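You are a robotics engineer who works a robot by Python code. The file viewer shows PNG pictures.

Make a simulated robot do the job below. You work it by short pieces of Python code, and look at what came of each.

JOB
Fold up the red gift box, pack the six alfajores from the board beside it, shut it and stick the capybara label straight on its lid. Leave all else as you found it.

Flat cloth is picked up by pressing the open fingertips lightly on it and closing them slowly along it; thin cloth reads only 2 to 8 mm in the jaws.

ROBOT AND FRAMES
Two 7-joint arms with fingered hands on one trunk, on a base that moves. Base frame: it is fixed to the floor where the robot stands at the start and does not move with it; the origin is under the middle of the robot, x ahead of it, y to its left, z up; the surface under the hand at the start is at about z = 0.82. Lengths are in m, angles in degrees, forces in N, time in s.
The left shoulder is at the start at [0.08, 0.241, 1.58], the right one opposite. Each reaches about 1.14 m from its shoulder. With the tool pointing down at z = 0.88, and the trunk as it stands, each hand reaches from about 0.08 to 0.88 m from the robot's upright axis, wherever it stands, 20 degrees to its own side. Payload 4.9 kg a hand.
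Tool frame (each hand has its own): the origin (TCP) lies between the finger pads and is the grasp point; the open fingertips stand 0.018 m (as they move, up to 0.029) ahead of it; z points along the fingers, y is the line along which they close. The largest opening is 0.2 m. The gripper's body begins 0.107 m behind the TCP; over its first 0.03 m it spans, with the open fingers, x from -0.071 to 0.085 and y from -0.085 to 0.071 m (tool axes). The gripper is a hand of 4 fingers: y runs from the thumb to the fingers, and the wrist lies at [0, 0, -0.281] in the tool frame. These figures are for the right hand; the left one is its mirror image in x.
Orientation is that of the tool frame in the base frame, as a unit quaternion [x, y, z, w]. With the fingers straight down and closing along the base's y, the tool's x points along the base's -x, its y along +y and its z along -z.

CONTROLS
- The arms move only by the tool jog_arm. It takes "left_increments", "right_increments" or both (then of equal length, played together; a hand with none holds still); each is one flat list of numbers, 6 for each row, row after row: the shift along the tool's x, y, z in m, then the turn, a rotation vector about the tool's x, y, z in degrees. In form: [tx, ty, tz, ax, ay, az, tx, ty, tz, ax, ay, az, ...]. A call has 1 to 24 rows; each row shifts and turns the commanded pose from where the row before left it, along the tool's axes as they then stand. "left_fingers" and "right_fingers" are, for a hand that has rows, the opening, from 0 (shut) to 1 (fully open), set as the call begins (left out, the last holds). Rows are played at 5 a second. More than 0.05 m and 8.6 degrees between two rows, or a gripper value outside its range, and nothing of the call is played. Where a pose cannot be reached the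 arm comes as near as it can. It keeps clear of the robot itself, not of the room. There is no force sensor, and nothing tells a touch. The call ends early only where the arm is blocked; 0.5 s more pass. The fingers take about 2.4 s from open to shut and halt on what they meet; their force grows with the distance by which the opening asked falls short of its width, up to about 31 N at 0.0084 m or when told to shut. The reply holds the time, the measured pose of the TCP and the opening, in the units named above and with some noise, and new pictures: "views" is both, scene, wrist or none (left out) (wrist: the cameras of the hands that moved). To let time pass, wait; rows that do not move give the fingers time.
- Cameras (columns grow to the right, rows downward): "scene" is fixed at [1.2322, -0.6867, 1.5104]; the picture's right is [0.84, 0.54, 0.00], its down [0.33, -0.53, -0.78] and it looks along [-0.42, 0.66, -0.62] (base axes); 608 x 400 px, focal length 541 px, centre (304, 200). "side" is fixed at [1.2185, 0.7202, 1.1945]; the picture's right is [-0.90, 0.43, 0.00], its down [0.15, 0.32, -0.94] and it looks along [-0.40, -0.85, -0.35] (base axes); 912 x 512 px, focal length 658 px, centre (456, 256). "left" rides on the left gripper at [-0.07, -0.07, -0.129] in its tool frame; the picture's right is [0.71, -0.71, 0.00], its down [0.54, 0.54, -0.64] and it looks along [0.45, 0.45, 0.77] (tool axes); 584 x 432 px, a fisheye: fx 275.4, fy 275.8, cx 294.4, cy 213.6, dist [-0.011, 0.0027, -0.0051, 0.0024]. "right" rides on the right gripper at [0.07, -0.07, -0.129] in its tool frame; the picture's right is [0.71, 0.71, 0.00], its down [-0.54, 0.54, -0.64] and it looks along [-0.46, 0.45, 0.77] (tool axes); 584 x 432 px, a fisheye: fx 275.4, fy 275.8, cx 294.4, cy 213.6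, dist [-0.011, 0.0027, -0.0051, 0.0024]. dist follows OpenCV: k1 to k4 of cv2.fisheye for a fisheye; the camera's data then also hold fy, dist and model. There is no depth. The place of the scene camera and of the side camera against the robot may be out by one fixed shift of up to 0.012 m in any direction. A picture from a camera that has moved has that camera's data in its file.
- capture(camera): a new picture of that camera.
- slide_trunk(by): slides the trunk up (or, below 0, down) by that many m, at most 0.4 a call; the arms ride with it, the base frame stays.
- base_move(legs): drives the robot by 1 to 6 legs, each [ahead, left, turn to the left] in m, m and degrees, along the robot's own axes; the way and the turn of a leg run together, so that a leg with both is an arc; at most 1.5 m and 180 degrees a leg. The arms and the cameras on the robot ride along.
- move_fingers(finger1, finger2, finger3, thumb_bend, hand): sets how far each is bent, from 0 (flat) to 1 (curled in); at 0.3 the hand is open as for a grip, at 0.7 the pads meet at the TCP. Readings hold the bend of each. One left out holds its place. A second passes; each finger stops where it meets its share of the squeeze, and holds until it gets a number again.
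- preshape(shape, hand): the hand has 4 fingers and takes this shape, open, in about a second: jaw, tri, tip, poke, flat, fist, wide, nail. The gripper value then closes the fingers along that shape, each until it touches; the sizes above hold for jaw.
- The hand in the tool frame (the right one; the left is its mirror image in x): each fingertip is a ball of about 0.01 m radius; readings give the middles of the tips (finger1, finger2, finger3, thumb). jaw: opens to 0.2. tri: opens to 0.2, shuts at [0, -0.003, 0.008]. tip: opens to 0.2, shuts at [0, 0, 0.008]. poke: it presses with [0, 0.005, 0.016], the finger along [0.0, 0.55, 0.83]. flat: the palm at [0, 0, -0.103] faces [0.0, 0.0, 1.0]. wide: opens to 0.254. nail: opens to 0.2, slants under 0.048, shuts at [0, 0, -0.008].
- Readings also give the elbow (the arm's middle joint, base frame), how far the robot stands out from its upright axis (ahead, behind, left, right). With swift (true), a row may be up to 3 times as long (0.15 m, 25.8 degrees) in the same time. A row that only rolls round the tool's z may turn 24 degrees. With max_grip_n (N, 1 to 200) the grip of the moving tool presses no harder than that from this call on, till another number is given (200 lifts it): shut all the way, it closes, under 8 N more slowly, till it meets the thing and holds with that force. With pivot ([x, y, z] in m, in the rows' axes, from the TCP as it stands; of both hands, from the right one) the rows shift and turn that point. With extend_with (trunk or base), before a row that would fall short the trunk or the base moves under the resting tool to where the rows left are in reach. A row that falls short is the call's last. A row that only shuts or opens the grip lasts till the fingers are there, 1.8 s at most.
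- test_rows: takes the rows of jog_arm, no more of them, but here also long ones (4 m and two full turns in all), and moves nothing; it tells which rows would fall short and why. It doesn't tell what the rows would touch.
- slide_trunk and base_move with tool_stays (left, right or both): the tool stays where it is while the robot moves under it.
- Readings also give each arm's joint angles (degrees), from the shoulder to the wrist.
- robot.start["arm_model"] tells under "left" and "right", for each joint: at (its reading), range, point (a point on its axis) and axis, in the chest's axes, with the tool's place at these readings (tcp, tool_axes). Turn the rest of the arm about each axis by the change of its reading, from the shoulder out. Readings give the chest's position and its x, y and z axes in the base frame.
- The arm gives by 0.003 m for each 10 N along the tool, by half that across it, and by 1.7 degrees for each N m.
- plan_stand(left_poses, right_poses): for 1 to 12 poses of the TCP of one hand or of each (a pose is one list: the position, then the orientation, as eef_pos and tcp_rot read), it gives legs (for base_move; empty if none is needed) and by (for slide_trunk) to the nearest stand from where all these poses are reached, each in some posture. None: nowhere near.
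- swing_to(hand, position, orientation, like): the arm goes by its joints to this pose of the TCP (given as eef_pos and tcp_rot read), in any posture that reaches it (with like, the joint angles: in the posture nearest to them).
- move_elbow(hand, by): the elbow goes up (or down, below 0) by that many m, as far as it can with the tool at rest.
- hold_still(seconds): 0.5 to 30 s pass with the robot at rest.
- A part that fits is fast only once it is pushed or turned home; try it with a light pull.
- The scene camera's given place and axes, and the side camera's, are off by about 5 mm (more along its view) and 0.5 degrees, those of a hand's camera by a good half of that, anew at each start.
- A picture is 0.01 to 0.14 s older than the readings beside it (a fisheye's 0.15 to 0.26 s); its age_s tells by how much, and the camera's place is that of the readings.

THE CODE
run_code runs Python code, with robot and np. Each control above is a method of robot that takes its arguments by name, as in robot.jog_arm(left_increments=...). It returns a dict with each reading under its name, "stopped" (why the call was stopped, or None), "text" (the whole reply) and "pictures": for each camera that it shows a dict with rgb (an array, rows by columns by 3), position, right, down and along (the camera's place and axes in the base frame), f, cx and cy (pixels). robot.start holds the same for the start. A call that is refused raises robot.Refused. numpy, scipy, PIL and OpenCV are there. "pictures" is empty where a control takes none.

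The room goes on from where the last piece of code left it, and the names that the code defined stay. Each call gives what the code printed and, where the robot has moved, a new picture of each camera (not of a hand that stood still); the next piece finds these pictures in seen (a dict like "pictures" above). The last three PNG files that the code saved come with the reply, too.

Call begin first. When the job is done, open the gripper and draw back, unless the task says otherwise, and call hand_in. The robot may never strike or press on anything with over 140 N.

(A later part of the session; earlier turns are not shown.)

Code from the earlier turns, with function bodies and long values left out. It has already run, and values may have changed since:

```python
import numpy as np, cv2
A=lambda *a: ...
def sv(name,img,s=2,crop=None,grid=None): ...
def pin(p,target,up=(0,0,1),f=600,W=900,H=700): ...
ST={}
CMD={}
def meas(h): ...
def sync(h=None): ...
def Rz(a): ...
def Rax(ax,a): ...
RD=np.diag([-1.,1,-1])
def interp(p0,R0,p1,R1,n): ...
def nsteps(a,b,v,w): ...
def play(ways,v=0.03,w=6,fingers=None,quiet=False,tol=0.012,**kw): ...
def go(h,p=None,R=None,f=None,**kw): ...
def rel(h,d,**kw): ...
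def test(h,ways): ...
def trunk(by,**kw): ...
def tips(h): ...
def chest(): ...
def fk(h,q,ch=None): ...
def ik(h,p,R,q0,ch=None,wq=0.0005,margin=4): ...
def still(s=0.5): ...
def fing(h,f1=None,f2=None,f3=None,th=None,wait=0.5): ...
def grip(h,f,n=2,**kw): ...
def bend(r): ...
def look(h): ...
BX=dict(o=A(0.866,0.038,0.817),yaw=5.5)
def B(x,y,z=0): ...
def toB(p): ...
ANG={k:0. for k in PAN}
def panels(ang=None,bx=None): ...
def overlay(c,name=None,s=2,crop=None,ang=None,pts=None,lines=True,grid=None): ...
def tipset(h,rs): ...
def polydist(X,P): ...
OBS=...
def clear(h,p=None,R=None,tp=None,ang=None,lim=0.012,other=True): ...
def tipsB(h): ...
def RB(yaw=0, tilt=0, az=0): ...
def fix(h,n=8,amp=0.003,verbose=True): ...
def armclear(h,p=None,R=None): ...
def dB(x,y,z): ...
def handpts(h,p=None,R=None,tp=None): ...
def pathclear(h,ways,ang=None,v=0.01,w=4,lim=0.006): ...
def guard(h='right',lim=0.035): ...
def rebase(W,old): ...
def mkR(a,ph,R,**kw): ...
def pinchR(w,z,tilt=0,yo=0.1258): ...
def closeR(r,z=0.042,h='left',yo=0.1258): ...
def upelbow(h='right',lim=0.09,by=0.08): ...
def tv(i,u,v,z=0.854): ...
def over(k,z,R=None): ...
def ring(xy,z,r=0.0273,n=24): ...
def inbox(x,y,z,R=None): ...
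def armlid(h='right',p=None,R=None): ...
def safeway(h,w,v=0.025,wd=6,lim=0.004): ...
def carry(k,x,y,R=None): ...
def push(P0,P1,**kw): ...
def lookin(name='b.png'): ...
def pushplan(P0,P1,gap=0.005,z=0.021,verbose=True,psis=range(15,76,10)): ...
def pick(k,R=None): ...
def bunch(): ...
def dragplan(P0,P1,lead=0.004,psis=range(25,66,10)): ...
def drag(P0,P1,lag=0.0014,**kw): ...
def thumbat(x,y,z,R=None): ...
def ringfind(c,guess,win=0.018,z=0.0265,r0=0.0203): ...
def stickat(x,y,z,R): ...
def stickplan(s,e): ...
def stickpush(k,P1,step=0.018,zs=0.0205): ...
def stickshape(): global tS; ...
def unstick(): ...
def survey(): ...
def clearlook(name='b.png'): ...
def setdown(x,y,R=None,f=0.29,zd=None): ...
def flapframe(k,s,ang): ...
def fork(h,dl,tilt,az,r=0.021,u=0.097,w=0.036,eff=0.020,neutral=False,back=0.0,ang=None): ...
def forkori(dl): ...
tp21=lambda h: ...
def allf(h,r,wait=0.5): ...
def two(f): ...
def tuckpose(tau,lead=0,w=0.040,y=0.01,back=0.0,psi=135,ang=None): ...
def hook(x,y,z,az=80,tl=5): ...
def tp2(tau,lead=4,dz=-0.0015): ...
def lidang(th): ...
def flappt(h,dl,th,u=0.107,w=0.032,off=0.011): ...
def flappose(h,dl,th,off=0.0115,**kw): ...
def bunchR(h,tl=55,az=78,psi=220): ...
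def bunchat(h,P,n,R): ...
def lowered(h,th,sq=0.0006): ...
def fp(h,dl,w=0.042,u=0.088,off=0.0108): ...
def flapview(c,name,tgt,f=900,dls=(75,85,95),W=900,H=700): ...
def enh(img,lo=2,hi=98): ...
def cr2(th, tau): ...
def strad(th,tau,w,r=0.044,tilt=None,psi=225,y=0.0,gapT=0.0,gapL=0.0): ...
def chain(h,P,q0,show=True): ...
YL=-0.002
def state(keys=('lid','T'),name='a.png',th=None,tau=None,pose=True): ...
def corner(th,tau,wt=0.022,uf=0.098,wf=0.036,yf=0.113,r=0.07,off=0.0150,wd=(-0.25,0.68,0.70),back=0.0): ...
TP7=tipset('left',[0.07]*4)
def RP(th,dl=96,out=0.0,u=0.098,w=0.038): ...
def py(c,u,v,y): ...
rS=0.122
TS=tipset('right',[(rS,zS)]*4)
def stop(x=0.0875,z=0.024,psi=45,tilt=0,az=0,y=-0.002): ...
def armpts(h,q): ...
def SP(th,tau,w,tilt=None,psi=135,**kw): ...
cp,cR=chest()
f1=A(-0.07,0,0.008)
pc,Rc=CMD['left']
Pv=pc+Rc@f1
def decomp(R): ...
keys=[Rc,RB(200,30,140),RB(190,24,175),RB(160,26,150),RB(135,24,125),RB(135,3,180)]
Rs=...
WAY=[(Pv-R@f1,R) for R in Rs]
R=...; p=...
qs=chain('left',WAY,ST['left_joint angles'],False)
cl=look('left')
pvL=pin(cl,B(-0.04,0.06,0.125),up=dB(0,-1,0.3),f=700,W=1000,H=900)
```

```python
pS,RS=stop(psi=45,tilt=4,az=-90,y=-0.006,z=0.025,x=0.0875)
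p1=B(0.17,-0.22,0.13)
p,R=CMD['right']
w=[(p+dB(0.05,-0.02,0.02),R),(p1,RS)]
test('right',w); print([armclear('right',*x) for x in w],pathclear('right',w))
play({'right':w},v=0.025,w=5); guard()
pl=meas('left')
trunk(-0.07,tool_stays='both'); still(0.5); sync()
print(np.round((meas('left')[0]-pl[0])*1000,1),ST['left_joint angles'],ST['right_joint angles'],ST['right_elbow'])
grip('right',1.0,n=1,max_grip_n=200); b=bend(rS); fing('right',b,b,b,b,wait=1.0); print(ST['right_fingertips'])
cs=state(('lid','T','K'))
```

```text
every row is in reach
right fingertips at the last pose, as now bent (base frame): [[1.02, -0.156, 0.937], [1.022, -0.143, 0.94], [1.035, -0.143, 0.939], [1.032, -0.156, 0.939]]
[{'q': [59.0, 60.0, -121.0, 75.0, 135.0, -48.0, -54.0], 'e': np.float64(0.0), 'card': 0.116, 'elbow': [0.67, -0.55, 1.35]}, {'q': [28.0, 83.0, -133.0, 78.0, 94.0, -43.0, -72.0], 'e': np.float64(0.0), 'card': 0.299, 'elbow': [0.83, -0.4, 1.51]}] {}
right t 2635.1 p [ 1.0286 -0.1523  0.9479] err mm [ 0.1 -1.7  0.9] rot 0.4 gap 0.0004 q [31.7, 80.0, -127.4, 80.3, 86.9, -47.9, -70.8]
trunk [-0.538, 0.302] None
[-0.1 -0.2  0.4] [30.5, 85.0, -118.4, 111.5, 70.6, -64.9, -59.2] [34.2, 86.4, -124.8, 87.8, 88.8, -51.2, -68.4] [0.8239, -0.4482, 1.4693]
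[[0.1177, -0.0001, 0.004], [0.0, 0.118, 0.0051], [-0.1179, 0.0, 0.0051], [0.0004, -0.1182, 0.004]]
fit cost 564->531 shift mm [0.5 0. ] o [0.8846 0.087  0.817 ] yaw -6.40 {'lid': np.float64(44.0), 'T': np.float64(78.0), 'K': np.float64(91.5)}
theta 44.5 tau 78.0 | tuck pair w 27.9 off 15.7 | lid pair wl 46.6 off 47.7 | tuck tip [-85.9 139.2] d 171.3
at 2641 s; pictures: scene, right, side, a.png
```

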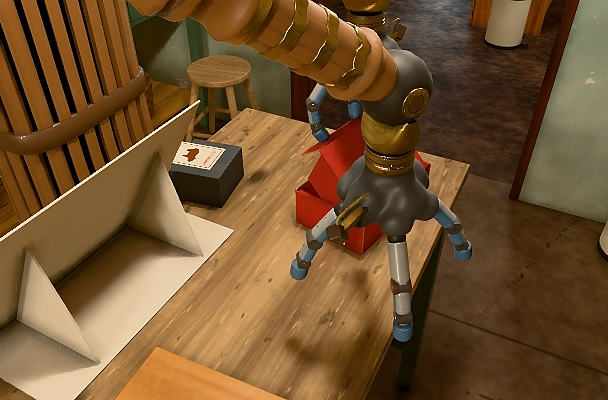

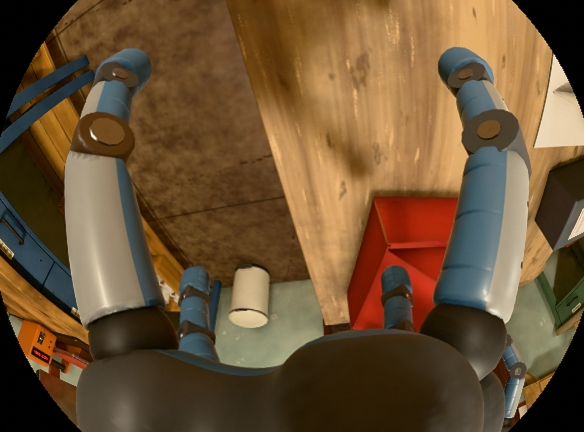

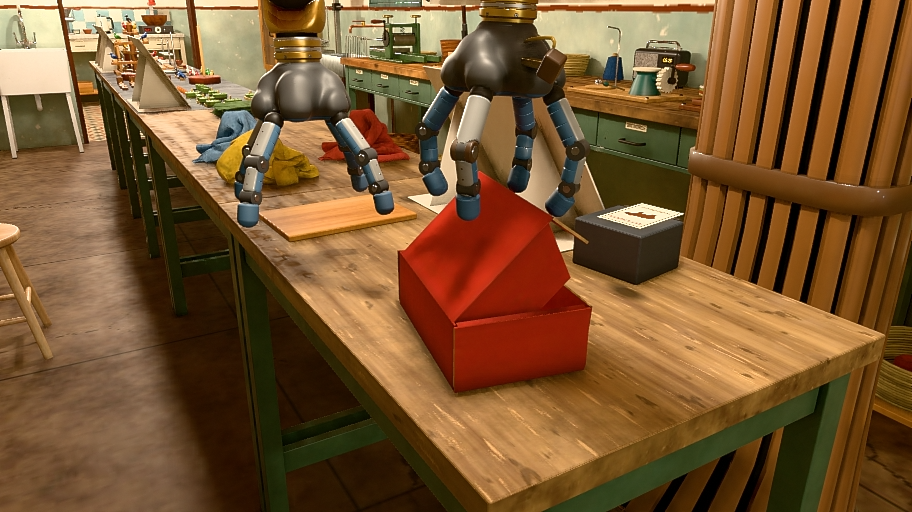

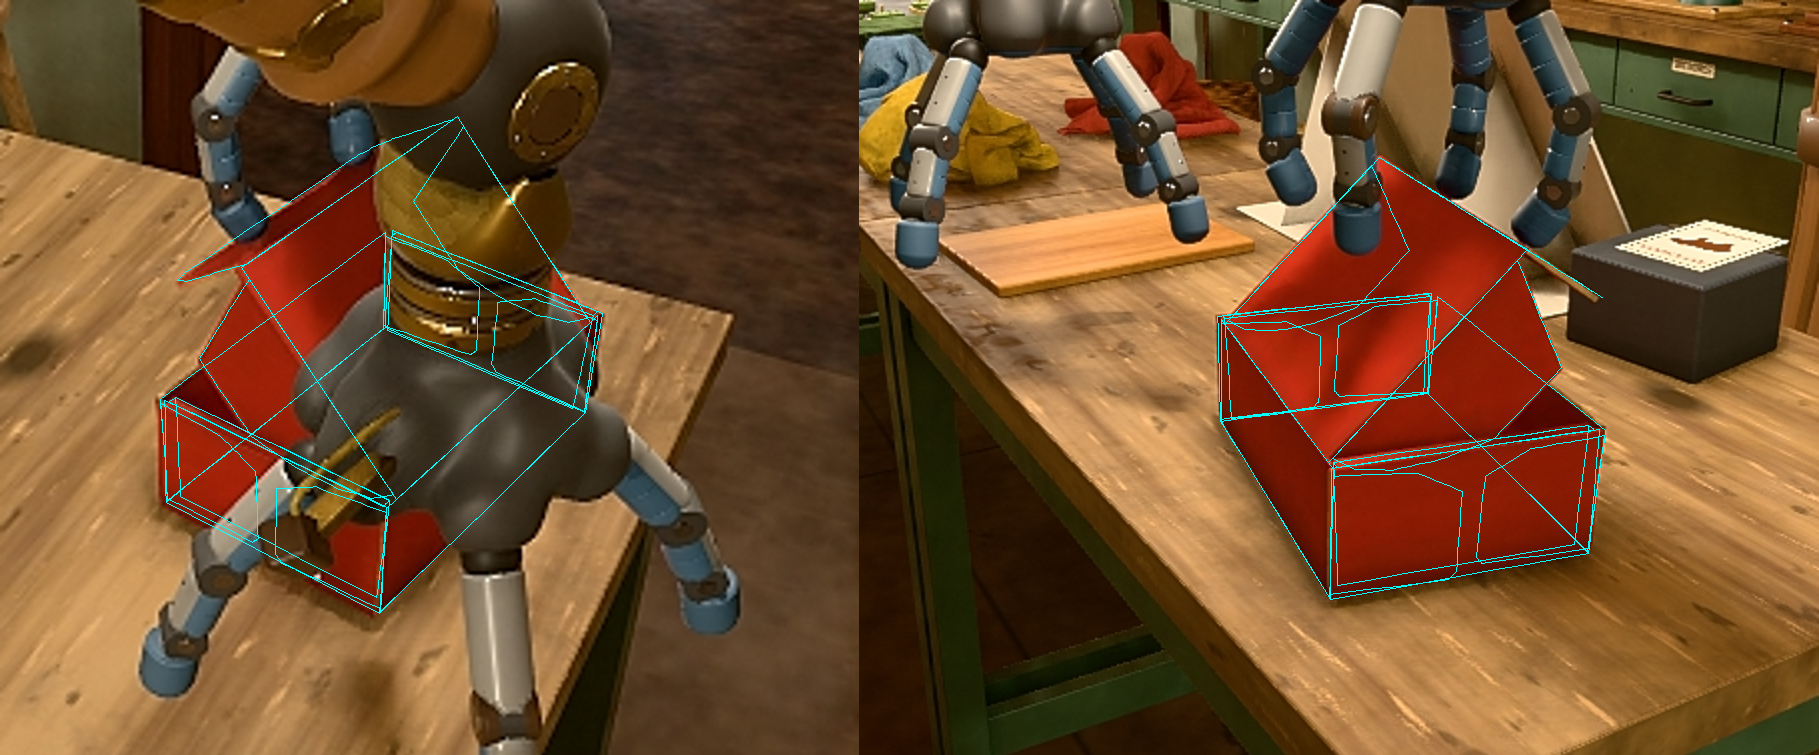

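```python
TS=tipset('right',[(0.118,0.0045)]*4)
pS,RS=stop(psi=45,tilt=4,az=-90,y=-0.006,z=0.027,x=0.0880)
w=[(pS+dB(0.02,-0.14,0.04),RS),(pS+dB(0.02,0,0.02),RS),(pS+dB(0.012,0,0),RS)]
test('right',w); print(pathclear('right',w)); print([armclear('right',*x) for x in w])
play({'right':w},v=0.02); fix('right'); guard()
print(tipsB('right'),clear('right'))
cr=look('right'); pv=pin(cr,B(0.08,0.0,0.035),up=dB(0,1,0.6),f=650,W=1000,H=900); overlay(pv,'b.png',1,pts=tips('right'))
cs=state(('lid','T','K'))
```

```text
every row is in reach
right fingertips at the last pose, as now bent (base frame): [[0.975, -0.011, 0.839], [0.995, 0.153, 0.849], [1.159, 0.134, 0.849], [1.141, -0.031, 0.839]]
{}
[{'q': [23.0, 78.0, -123.0, 70.0, 91.0, -52.0, -73.0], 'e': np.float64(0.0), 'card': 0.264, 'elbow': [0.84, -0.36, 1.41]}, {'q': [4.0, 72.0, -117.0, 50.0, 96.0, -54.0, -76.0], 'e': np.float64(0.0), 'card': 0.247, 'elbow': [0.83, -0.22, 1.37]}, {'q': [4.0, 71.0, -118.0, 48.0, 95.0, -53.0, -76.0], 'e': np.float64(0.0), 'card': 0.233, 'elbow': [0.83, -0.22, 1.35]}]
right t 2645.5 p [1.0686 0.0616 0.8487] err mm [2.4 1.3 0.2] rot 0.5 gap 0.1514 q [4.7, 70.5, -116.5, 50.1, 92.9, -54.0, -73.9]
fix right [ 1.3 -0.2 -0.5] [-0.22  0.04 -0.24] sd [0.9 1.1 0.5] [0.14 0.16 0.06]
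[[ 99.7503 -89.0211  23.0197]
 [ 99.5231  77.3766  33.6911]
 [265.8343  77.5774  34.1324]
 [266.2019 -89.6808  23.6011]] {'table': (11.5, 12)}
fit cost 683->683 shift mm [0. 0.] o [0.8846 0.087  0.817 ] yaw -6.40 {'lid': np.float64(44.0), 'T': np.float64(78.0), 'K': np.float64(91.5)}
theta 44.5 tau 78.0 | tuck pair w 28.8 off 14.3 | lid pair wl 47.1 off 47.0 | tuck tip [-85.9 139.2] d 171.3
at 2656 s; pictures: scene, right, side, b.png, a.png
```

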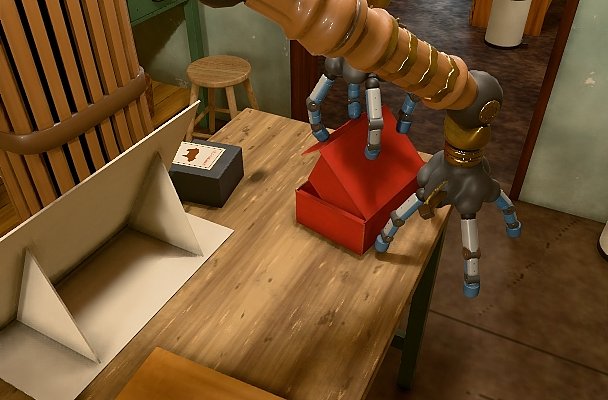

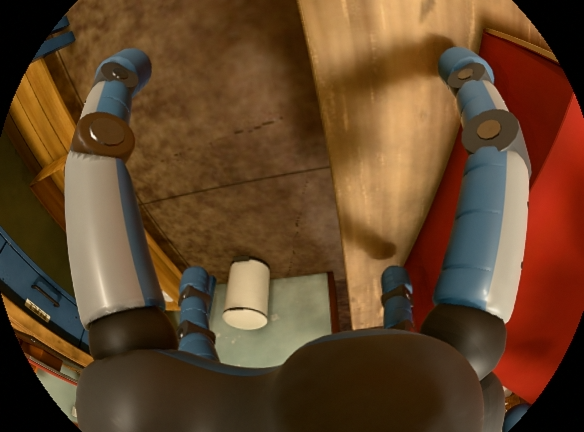

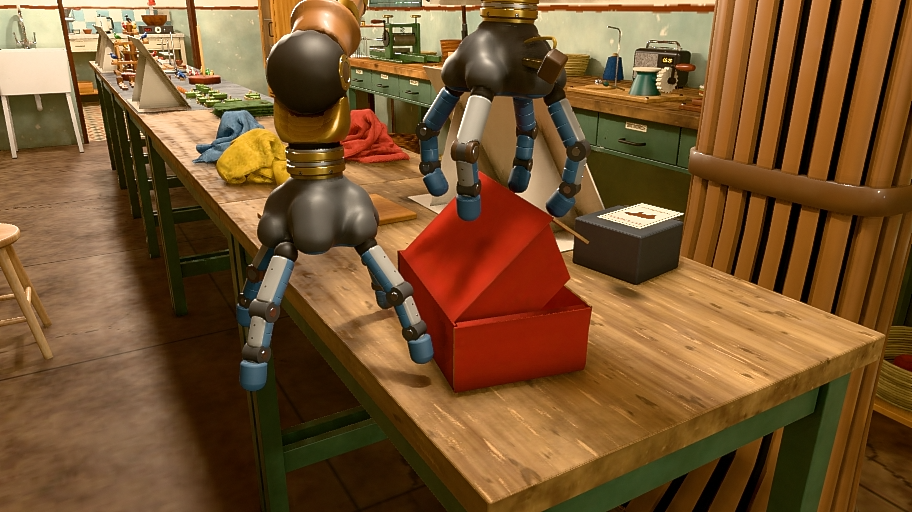

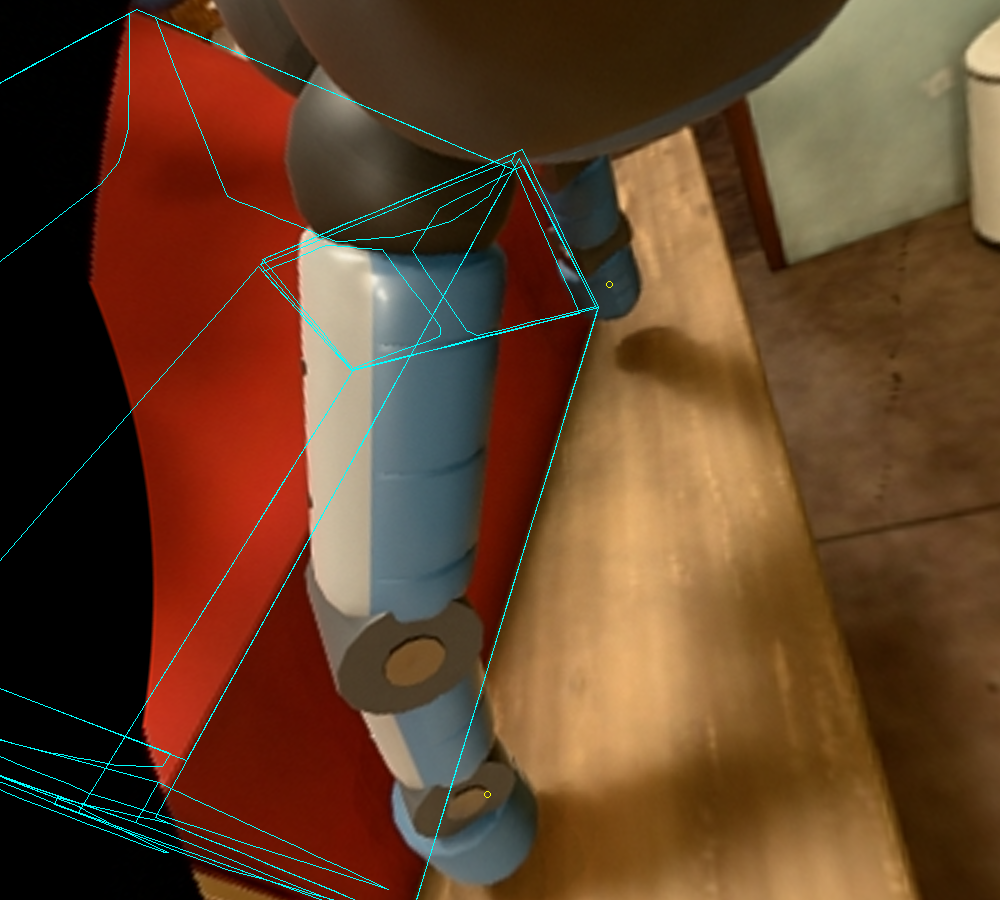

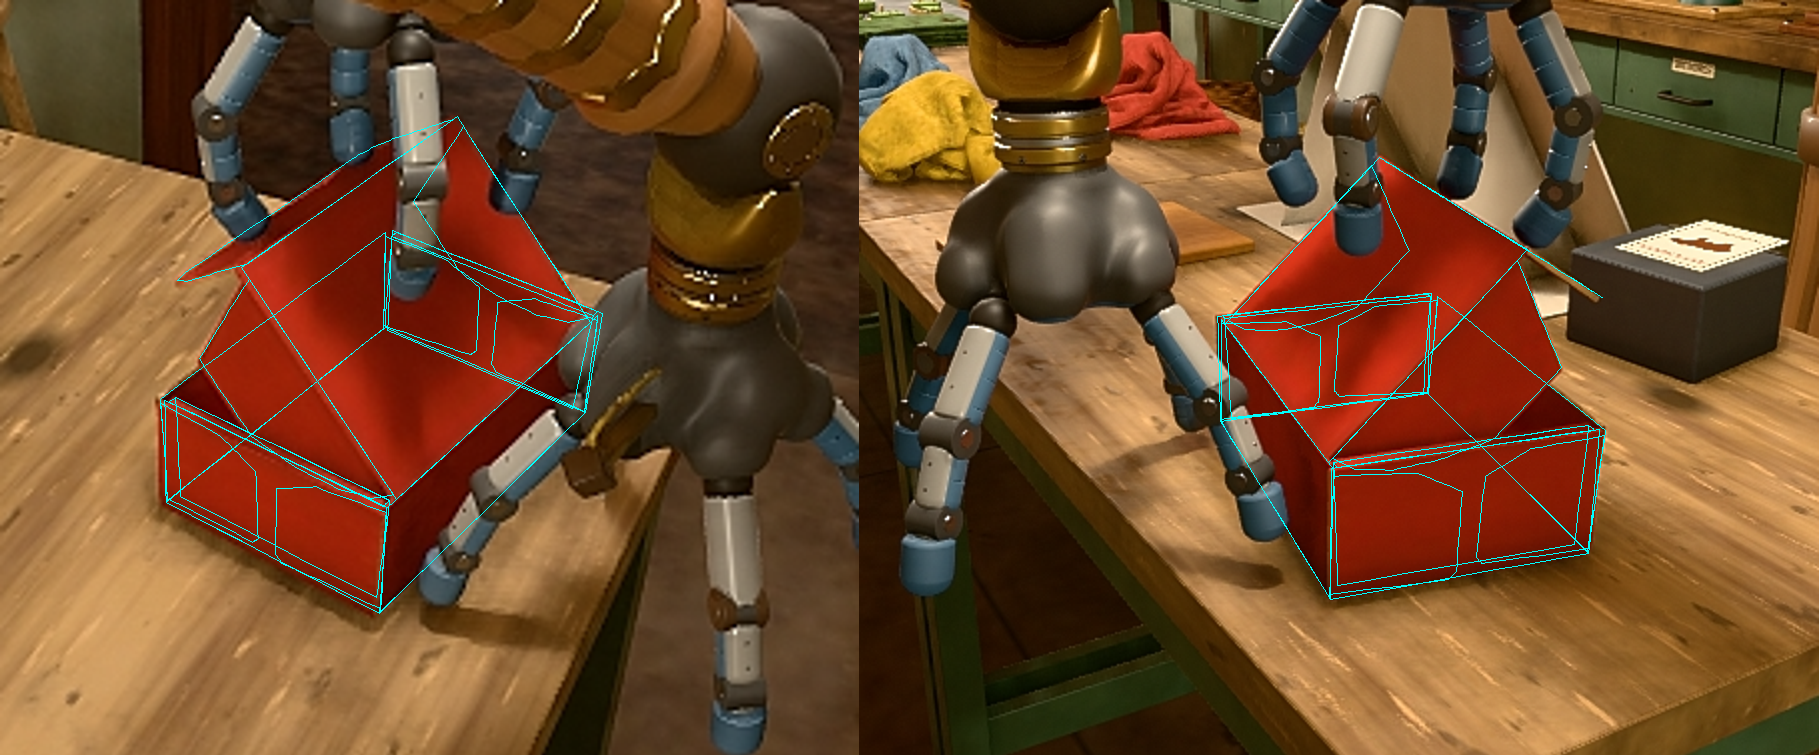

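```python
go('right',pS+dB(0.0005,0,0),RS,v=0.004)
RHO=0.0148; YL=-0.004
def SQ(th,tau,w,tilt=None,**kw):
    p,R,inf=strad(th,tau,w,r=0.07,tilt=tilt,y=YL,psi=135,**kw); return p,R,inf
for s in [(44,85,0.04),(43,92,0.047),(41,98,0.047),(38,102,0.046),(30,102,0.045),(24,102,0.038),(18,99,0.025),(12,95,0.012)]: print(s,{k:(v.tolist() if hasattr(v,'tolist') else v) for k,v in SQ(*s)[2].items()})
w=[SQ(44,85,0.04,2)[:2],SQ(43,92,0.047,0)[:2]]
test('left',w); print([clear('left',*x,ang={'T':s}) for x,s in zip(w,(85,92))])
play({'left':w},v=0.003,w=2)
cs=state(('lid','T','K'),th=42,tau=90)
```

```text
right t 2656.7 p [1.0542 0.0613 0.8481] err mm [-0.6 -0.3 -0.4] rot 0.3 gap 0.1514 q [6.1, 71.7, -119.2, 54.9, 92.2, -52.0, -70.3]
(44, 85, 0.04) {'tilt': -11.4, 'Pt': [-71.6, 159.6], 'Pl': [25.4, 140.1], 'wl': 65.2, 'gl': -0.0, 'D': 167.7}
(43, 92, 0.047) {'tilt': -4.0, 'Pt': [-75.4, 147.1], 'Pl': [23.3, 140.2], 'wl': 63.8, 'gl': 0.0, 'D': 165.1}
(41, 98, 0.047) {'tilt': -1.2, 'Pt': [-74.8, 137.7], 'Pl': [24.1, 135.7], 'wl': 67.9, 'gl': 0.0, 'D': 160.6}
(38, 102, 0.046) {'tilt': 1.4, 'Pt': [-75.1, 128.4], 'Pl': [23.8, 130.9], 'wl': 71.6, 'gl': 0.0, 'D': 157.4}
(30, 102, 0.045) {'tilt': 8.7, 'Pt': [-81.0, 108.3], 'Pl': [16.9, 123.2], 'wl': 72.1, 'gl': -0.0, 'D': 157.3}
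(24, 102, 0.038) {'tilt': 9.8, 'Pt': [-82.2, 98.9], 'Pl': [15.3, 115.7], 'wl': 75.7, 'gl': -0.0, 'D': 156.8}
(18, 99, 0.025) {'tilt': 7.0, 'Pt': [-83.8, 96.4], 'Pl': [14.4, 108.4], 'wl': 79.0, 'gl': -0.0, 'D': 158.0}
(12, 95, 0.012) {'tilt': 4.5, 'Pt': [-85.4, 94.0], 'Pl': [13.3, 101.7], 'wl': 81.2, 'gl': 0.0, 'D': 159.2}
every row is in reach
left fingertips at the last pose, as now bent (base frame): [[0.815, 0.141, 0.962], [0.804, 0.043, 0.962], [0.903, 0.031, 0.962], [0.914, 0.13, 0.962]]
[{'T': (2.3, 25)}, {'lid': (5.2, 51), 'T': (1.7, 25)}]
left t 2659.4 p [0.858  0.0887 0.9707] err mm [-0.4  2.8 -1.4] rot 0.2 gap 0.1204 q [29.9, 82.7, -120.1, 109.0, 71.3, -64.5, -61.8]
fit cost 1102->531 shift mm [0.5 0. ] o [0.8851 0.087  0.817 ] yaw -6.70 {'lid': np.float64(53.0), 'T': np.float64(85.0), 'K': np.float64(91.5)}
theta 35.5 tau 85.0 | tuck pair w 29.9 off 15.5 | lid pair wl 62.9 off 28.1 | tuck tip [-88.3 108. ] d 164.5
at 2660 s; pictures: scene, right, left, side, a.png
```

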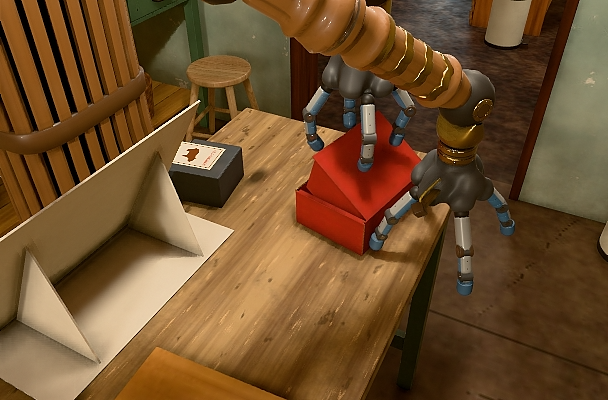

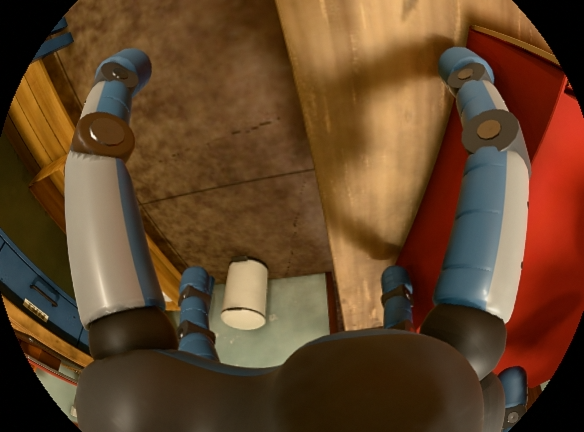

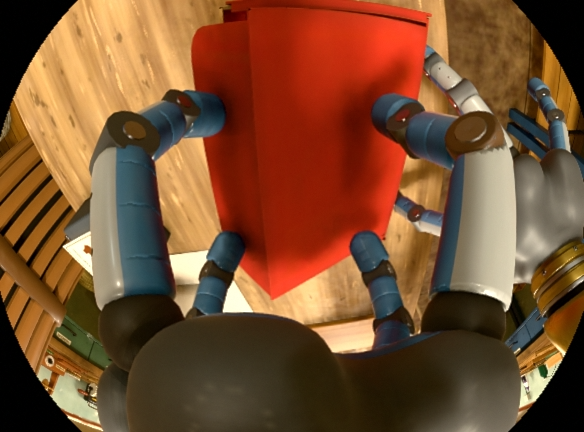

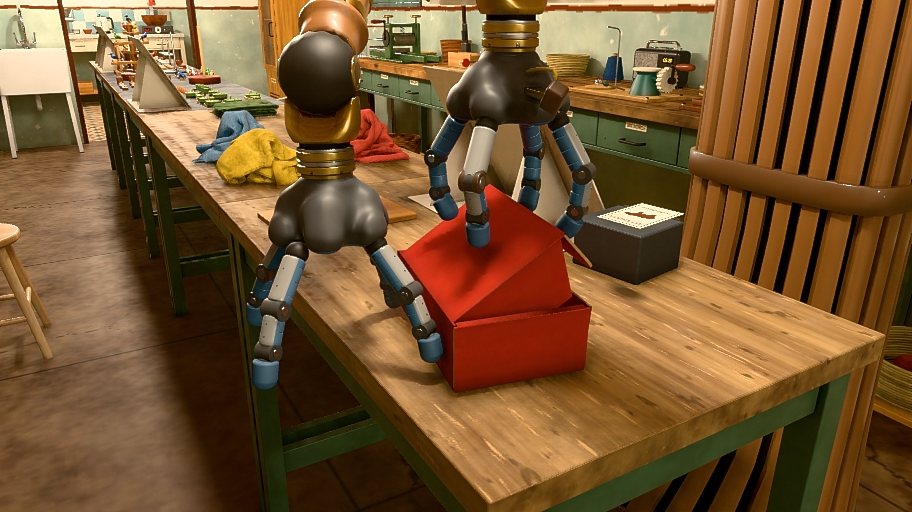

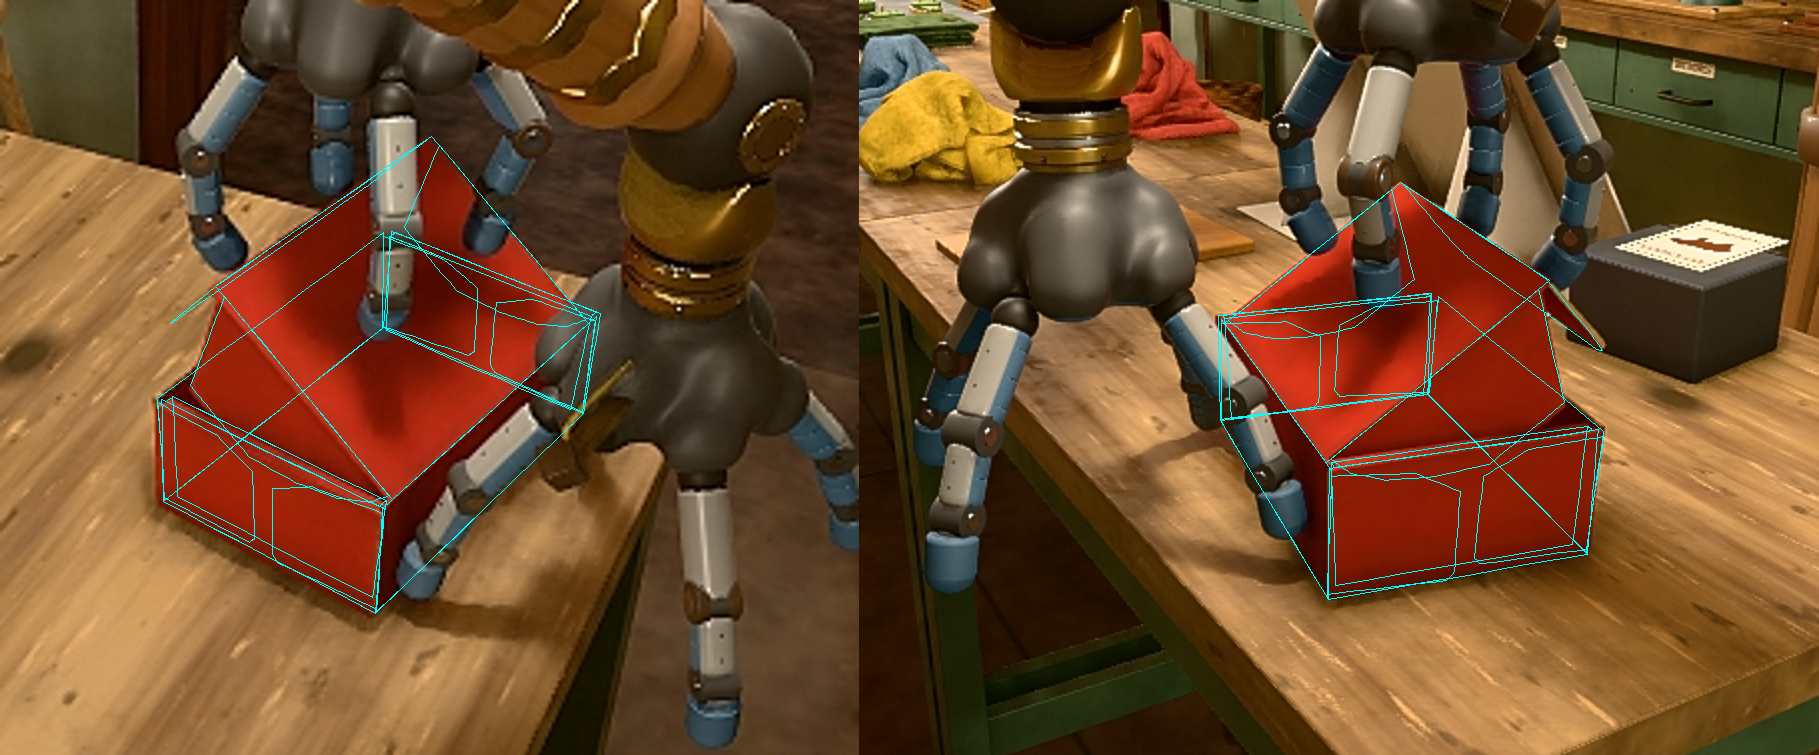

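```python
RHO=0.0152
w=[SQ(35.5,92,0.030,-1)[:2],SQ(35,98,0.030,-2)[:2],SQ(34,103,0.030,-2)[:2]]
print(SQ(34,103,0.030,-2)[2],clear('left',*w[-1],ang={'T':103,'lid':lidang(34)}))
play({'left':w},v=0.002,w=2)
cs=state(('lid','T','K'),th=34,tau=101)
cl=look('left'); print(toB(cl['position'])); pvL=pin(cl,B(-0.06,0.07,0.10),up=dB(0,-1,0.3),f=1100,W=1000,H=800); overlay(pvL,'b.png',1,grid=50); sv('c.png',pvL['rgb'],1,grid=50)
```

```text
{'tilt': -2, 'Pt': array([-72.5, 132.5]), 'Pl': array([ 26.4, 129. ]), 'wl': 75.9, 'gl': 4.6, 'D': 156.5} {'lid': (6.9, 51), 'T': (3.5, 12)}
left t 2662.3 p [0.8621 0.0888 0.9559] err mm [0.1 3.1 0.1] rot 0.3 gap 0.1208 q [28.6, 81.1, -120.3, 105.2, 73.6, -64.9, -64.8]
fit cost 1163->504 shift mm [ 3.  -0.5] o [0.8881 0.0865 0.817 ] yaw -7.15 {'lid': np.float64(59.0), 'T': np.float64(90.0), 'K': np.float64(90.0)}
theta 31.0 tau 90.0 | tuck pair w 27.3 off 14.4 | lid pair wl 72.9 off 20.1 | tuck tip [-83.8  92.1] d 159.3
[-0.0215  0.0969  0.2676]
at 2663 s; pictures: scene, left, side, a.png, b.png, c.png
```

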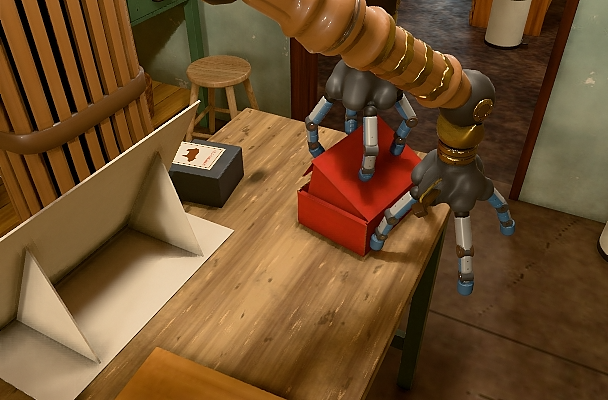

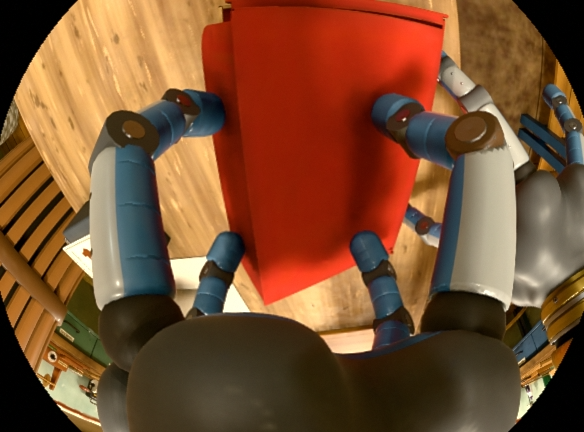

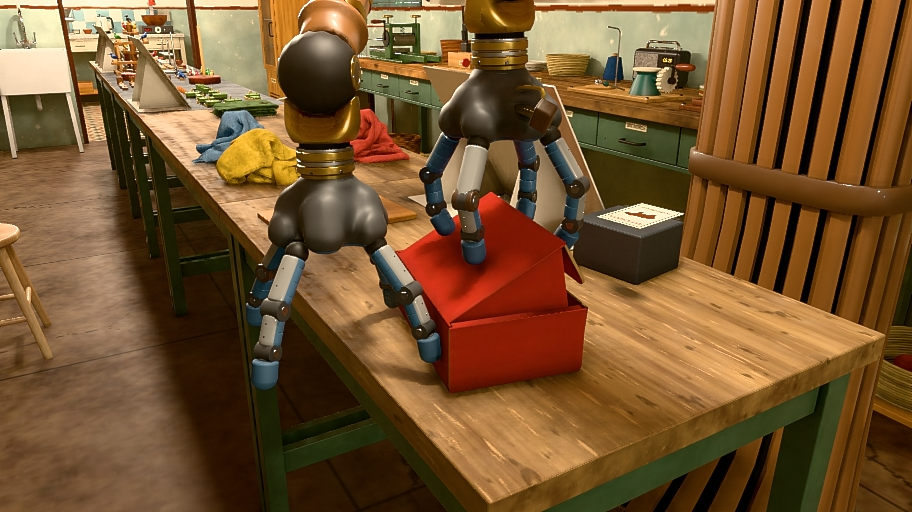

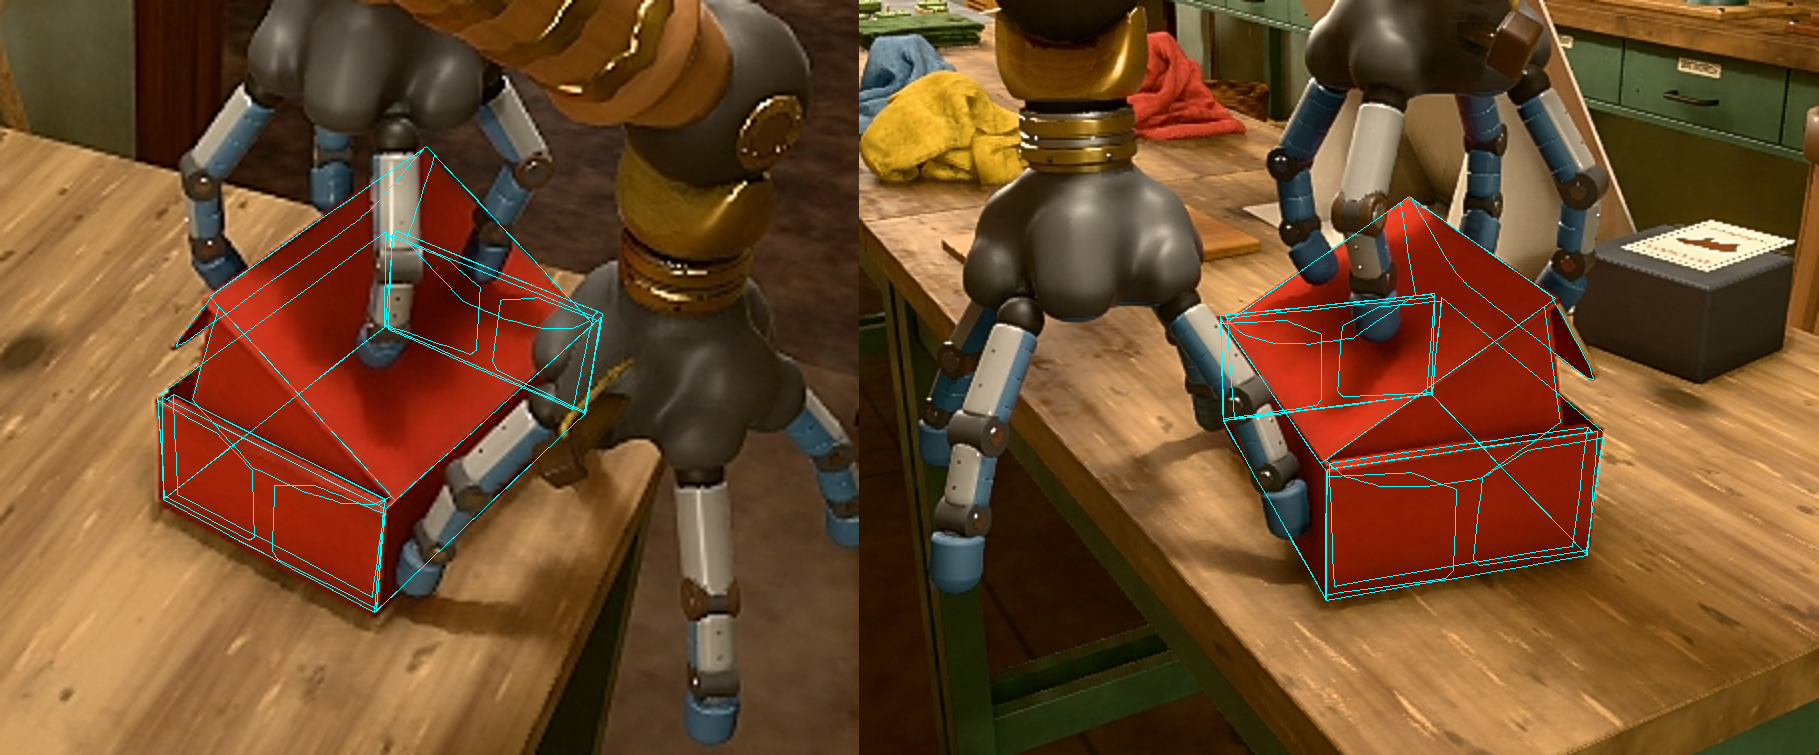

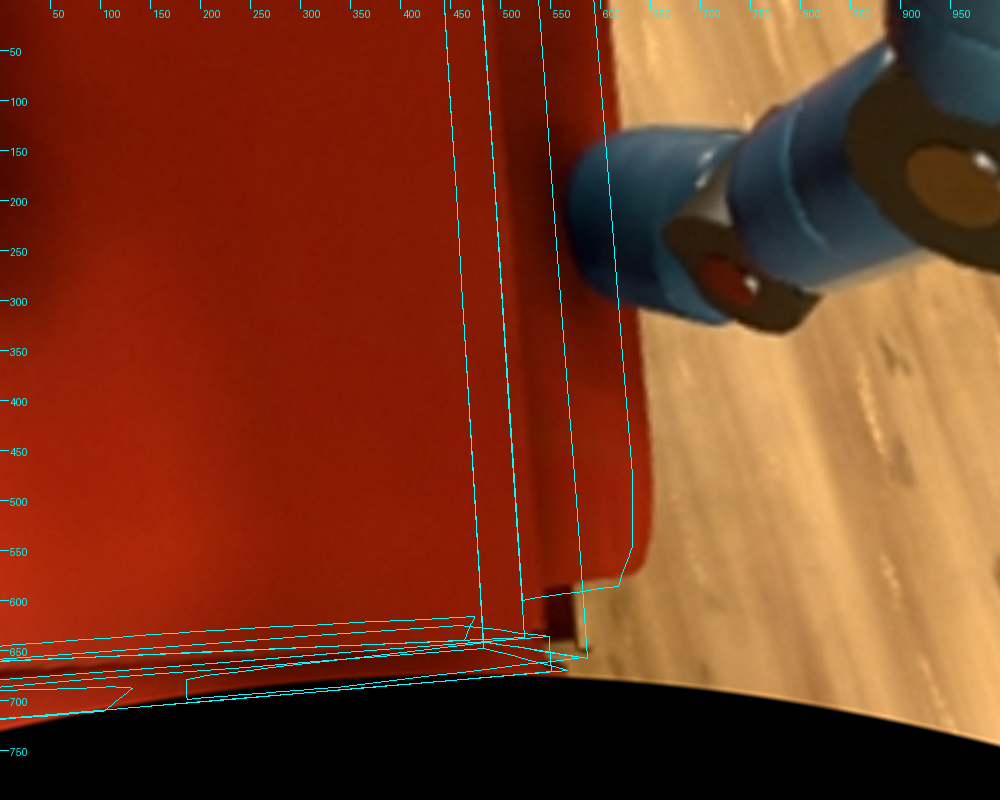

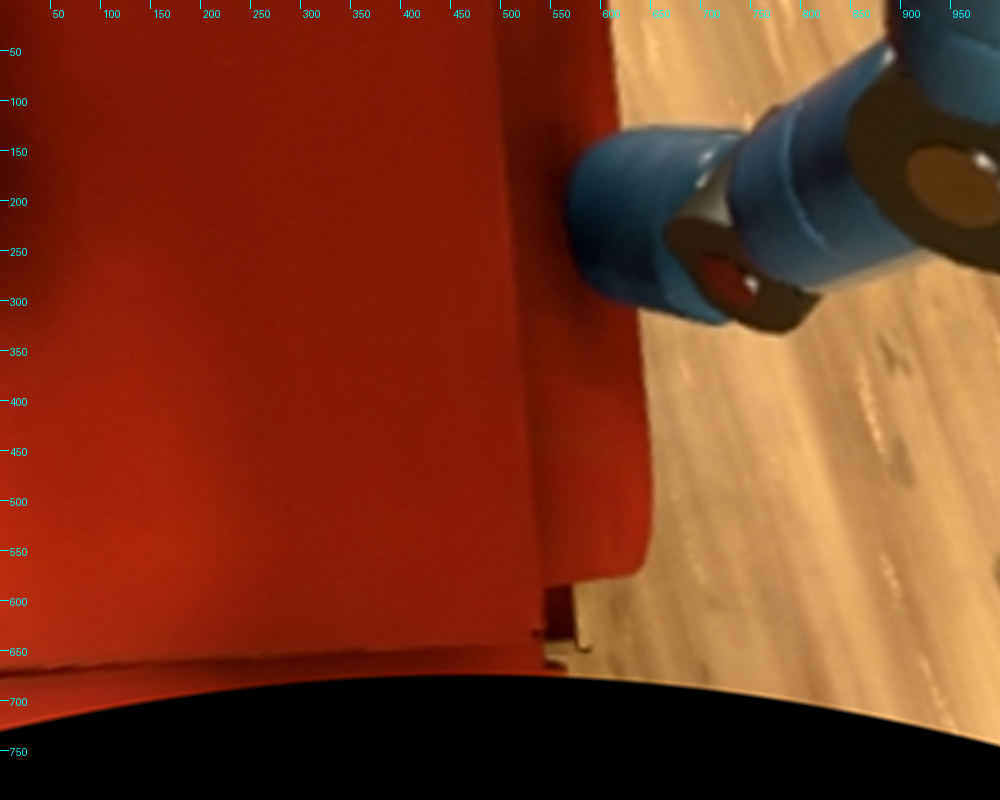

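```python
print(tipsB('left'),tipsB('right')[:2])
for s in [(31,90,0.027),(32,97,0.027),(33,103,0.027)]: print(s,SQ(*s,-2)[2])
rel('left',dB(0.005,0,0.0),v=0.0015)
cs=state(('lid','T','K'),th=31,tau=96)
def tuckview(name='b.png'):
    cl=look('left'); pv=pin(cl,B(-0.07,0.09,0.09),up=dB(0,-1,0.3),f=1600,W=700,H=600)
    sv(name,np.hstack([pv['rgb'],np.array(overlay(pv,None,1))]),1); return pv
pv=tuckview()
```

```text
[[-75.7576  47.4833 131.7638]
 [-74.2743 -52.068  131.269 ]
 [ 24.6615 -51.1386 127.966 ]
 [ 23.8116  48.2799 126.337 ]] [[ 86.0474 -88.6678  21.0091]
 [ 85.1614  78.0096  31.8028]]
(31, 90, 0.027) {'tilt': -2, 'Pt': array([-76.7, 133.4]), 'Pl': array([ 22.2, 129.9]), 'wl': 71.4, 'gl': 5.8, 'D': 162.5}
(32, 97, 0.027) {'tilt': -2, 'Pt': array([-73.7, 132.8]), 'Pl': array([ 25.3, 129.3]), 'wl': 73.9, 'gl': 5.6, 'D': 159.4}
(33, 103, 0.027) {'tilt': -2, 'Pt': array([-70.6, 132.8]), 'Pl': array([ 28.3, 129.3]), 'wl': 76.1, 'gl': 6.1, 'D': 156.6}
left t 2664.6 p [0.8675 0.0873 0.9546] err mm [ 0.5  2.2 -1.2] rot 0.3 gap 0.1205 q [28.4, 81.1, -120.0, 104.5, 74.0, -64.9, -65.5]
fit cost 597->483 shift mm [ 1.5 -0.5] o [0.8896 0.086  0.817 ] yaw -6.85 {'lid': np.float64(56.5), 'T': np.float64(99.0), 'K': np.float64(91.0)}
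theta 32.5 tau 99.0 | tuck pair w 26.7 off 11.9 | lid pair wl 77.9 off 21.4 | tuck tip [-75.4  91.4] d 149.6
at 2666 s; pictures: scene, left, side, a.png, b.png
```

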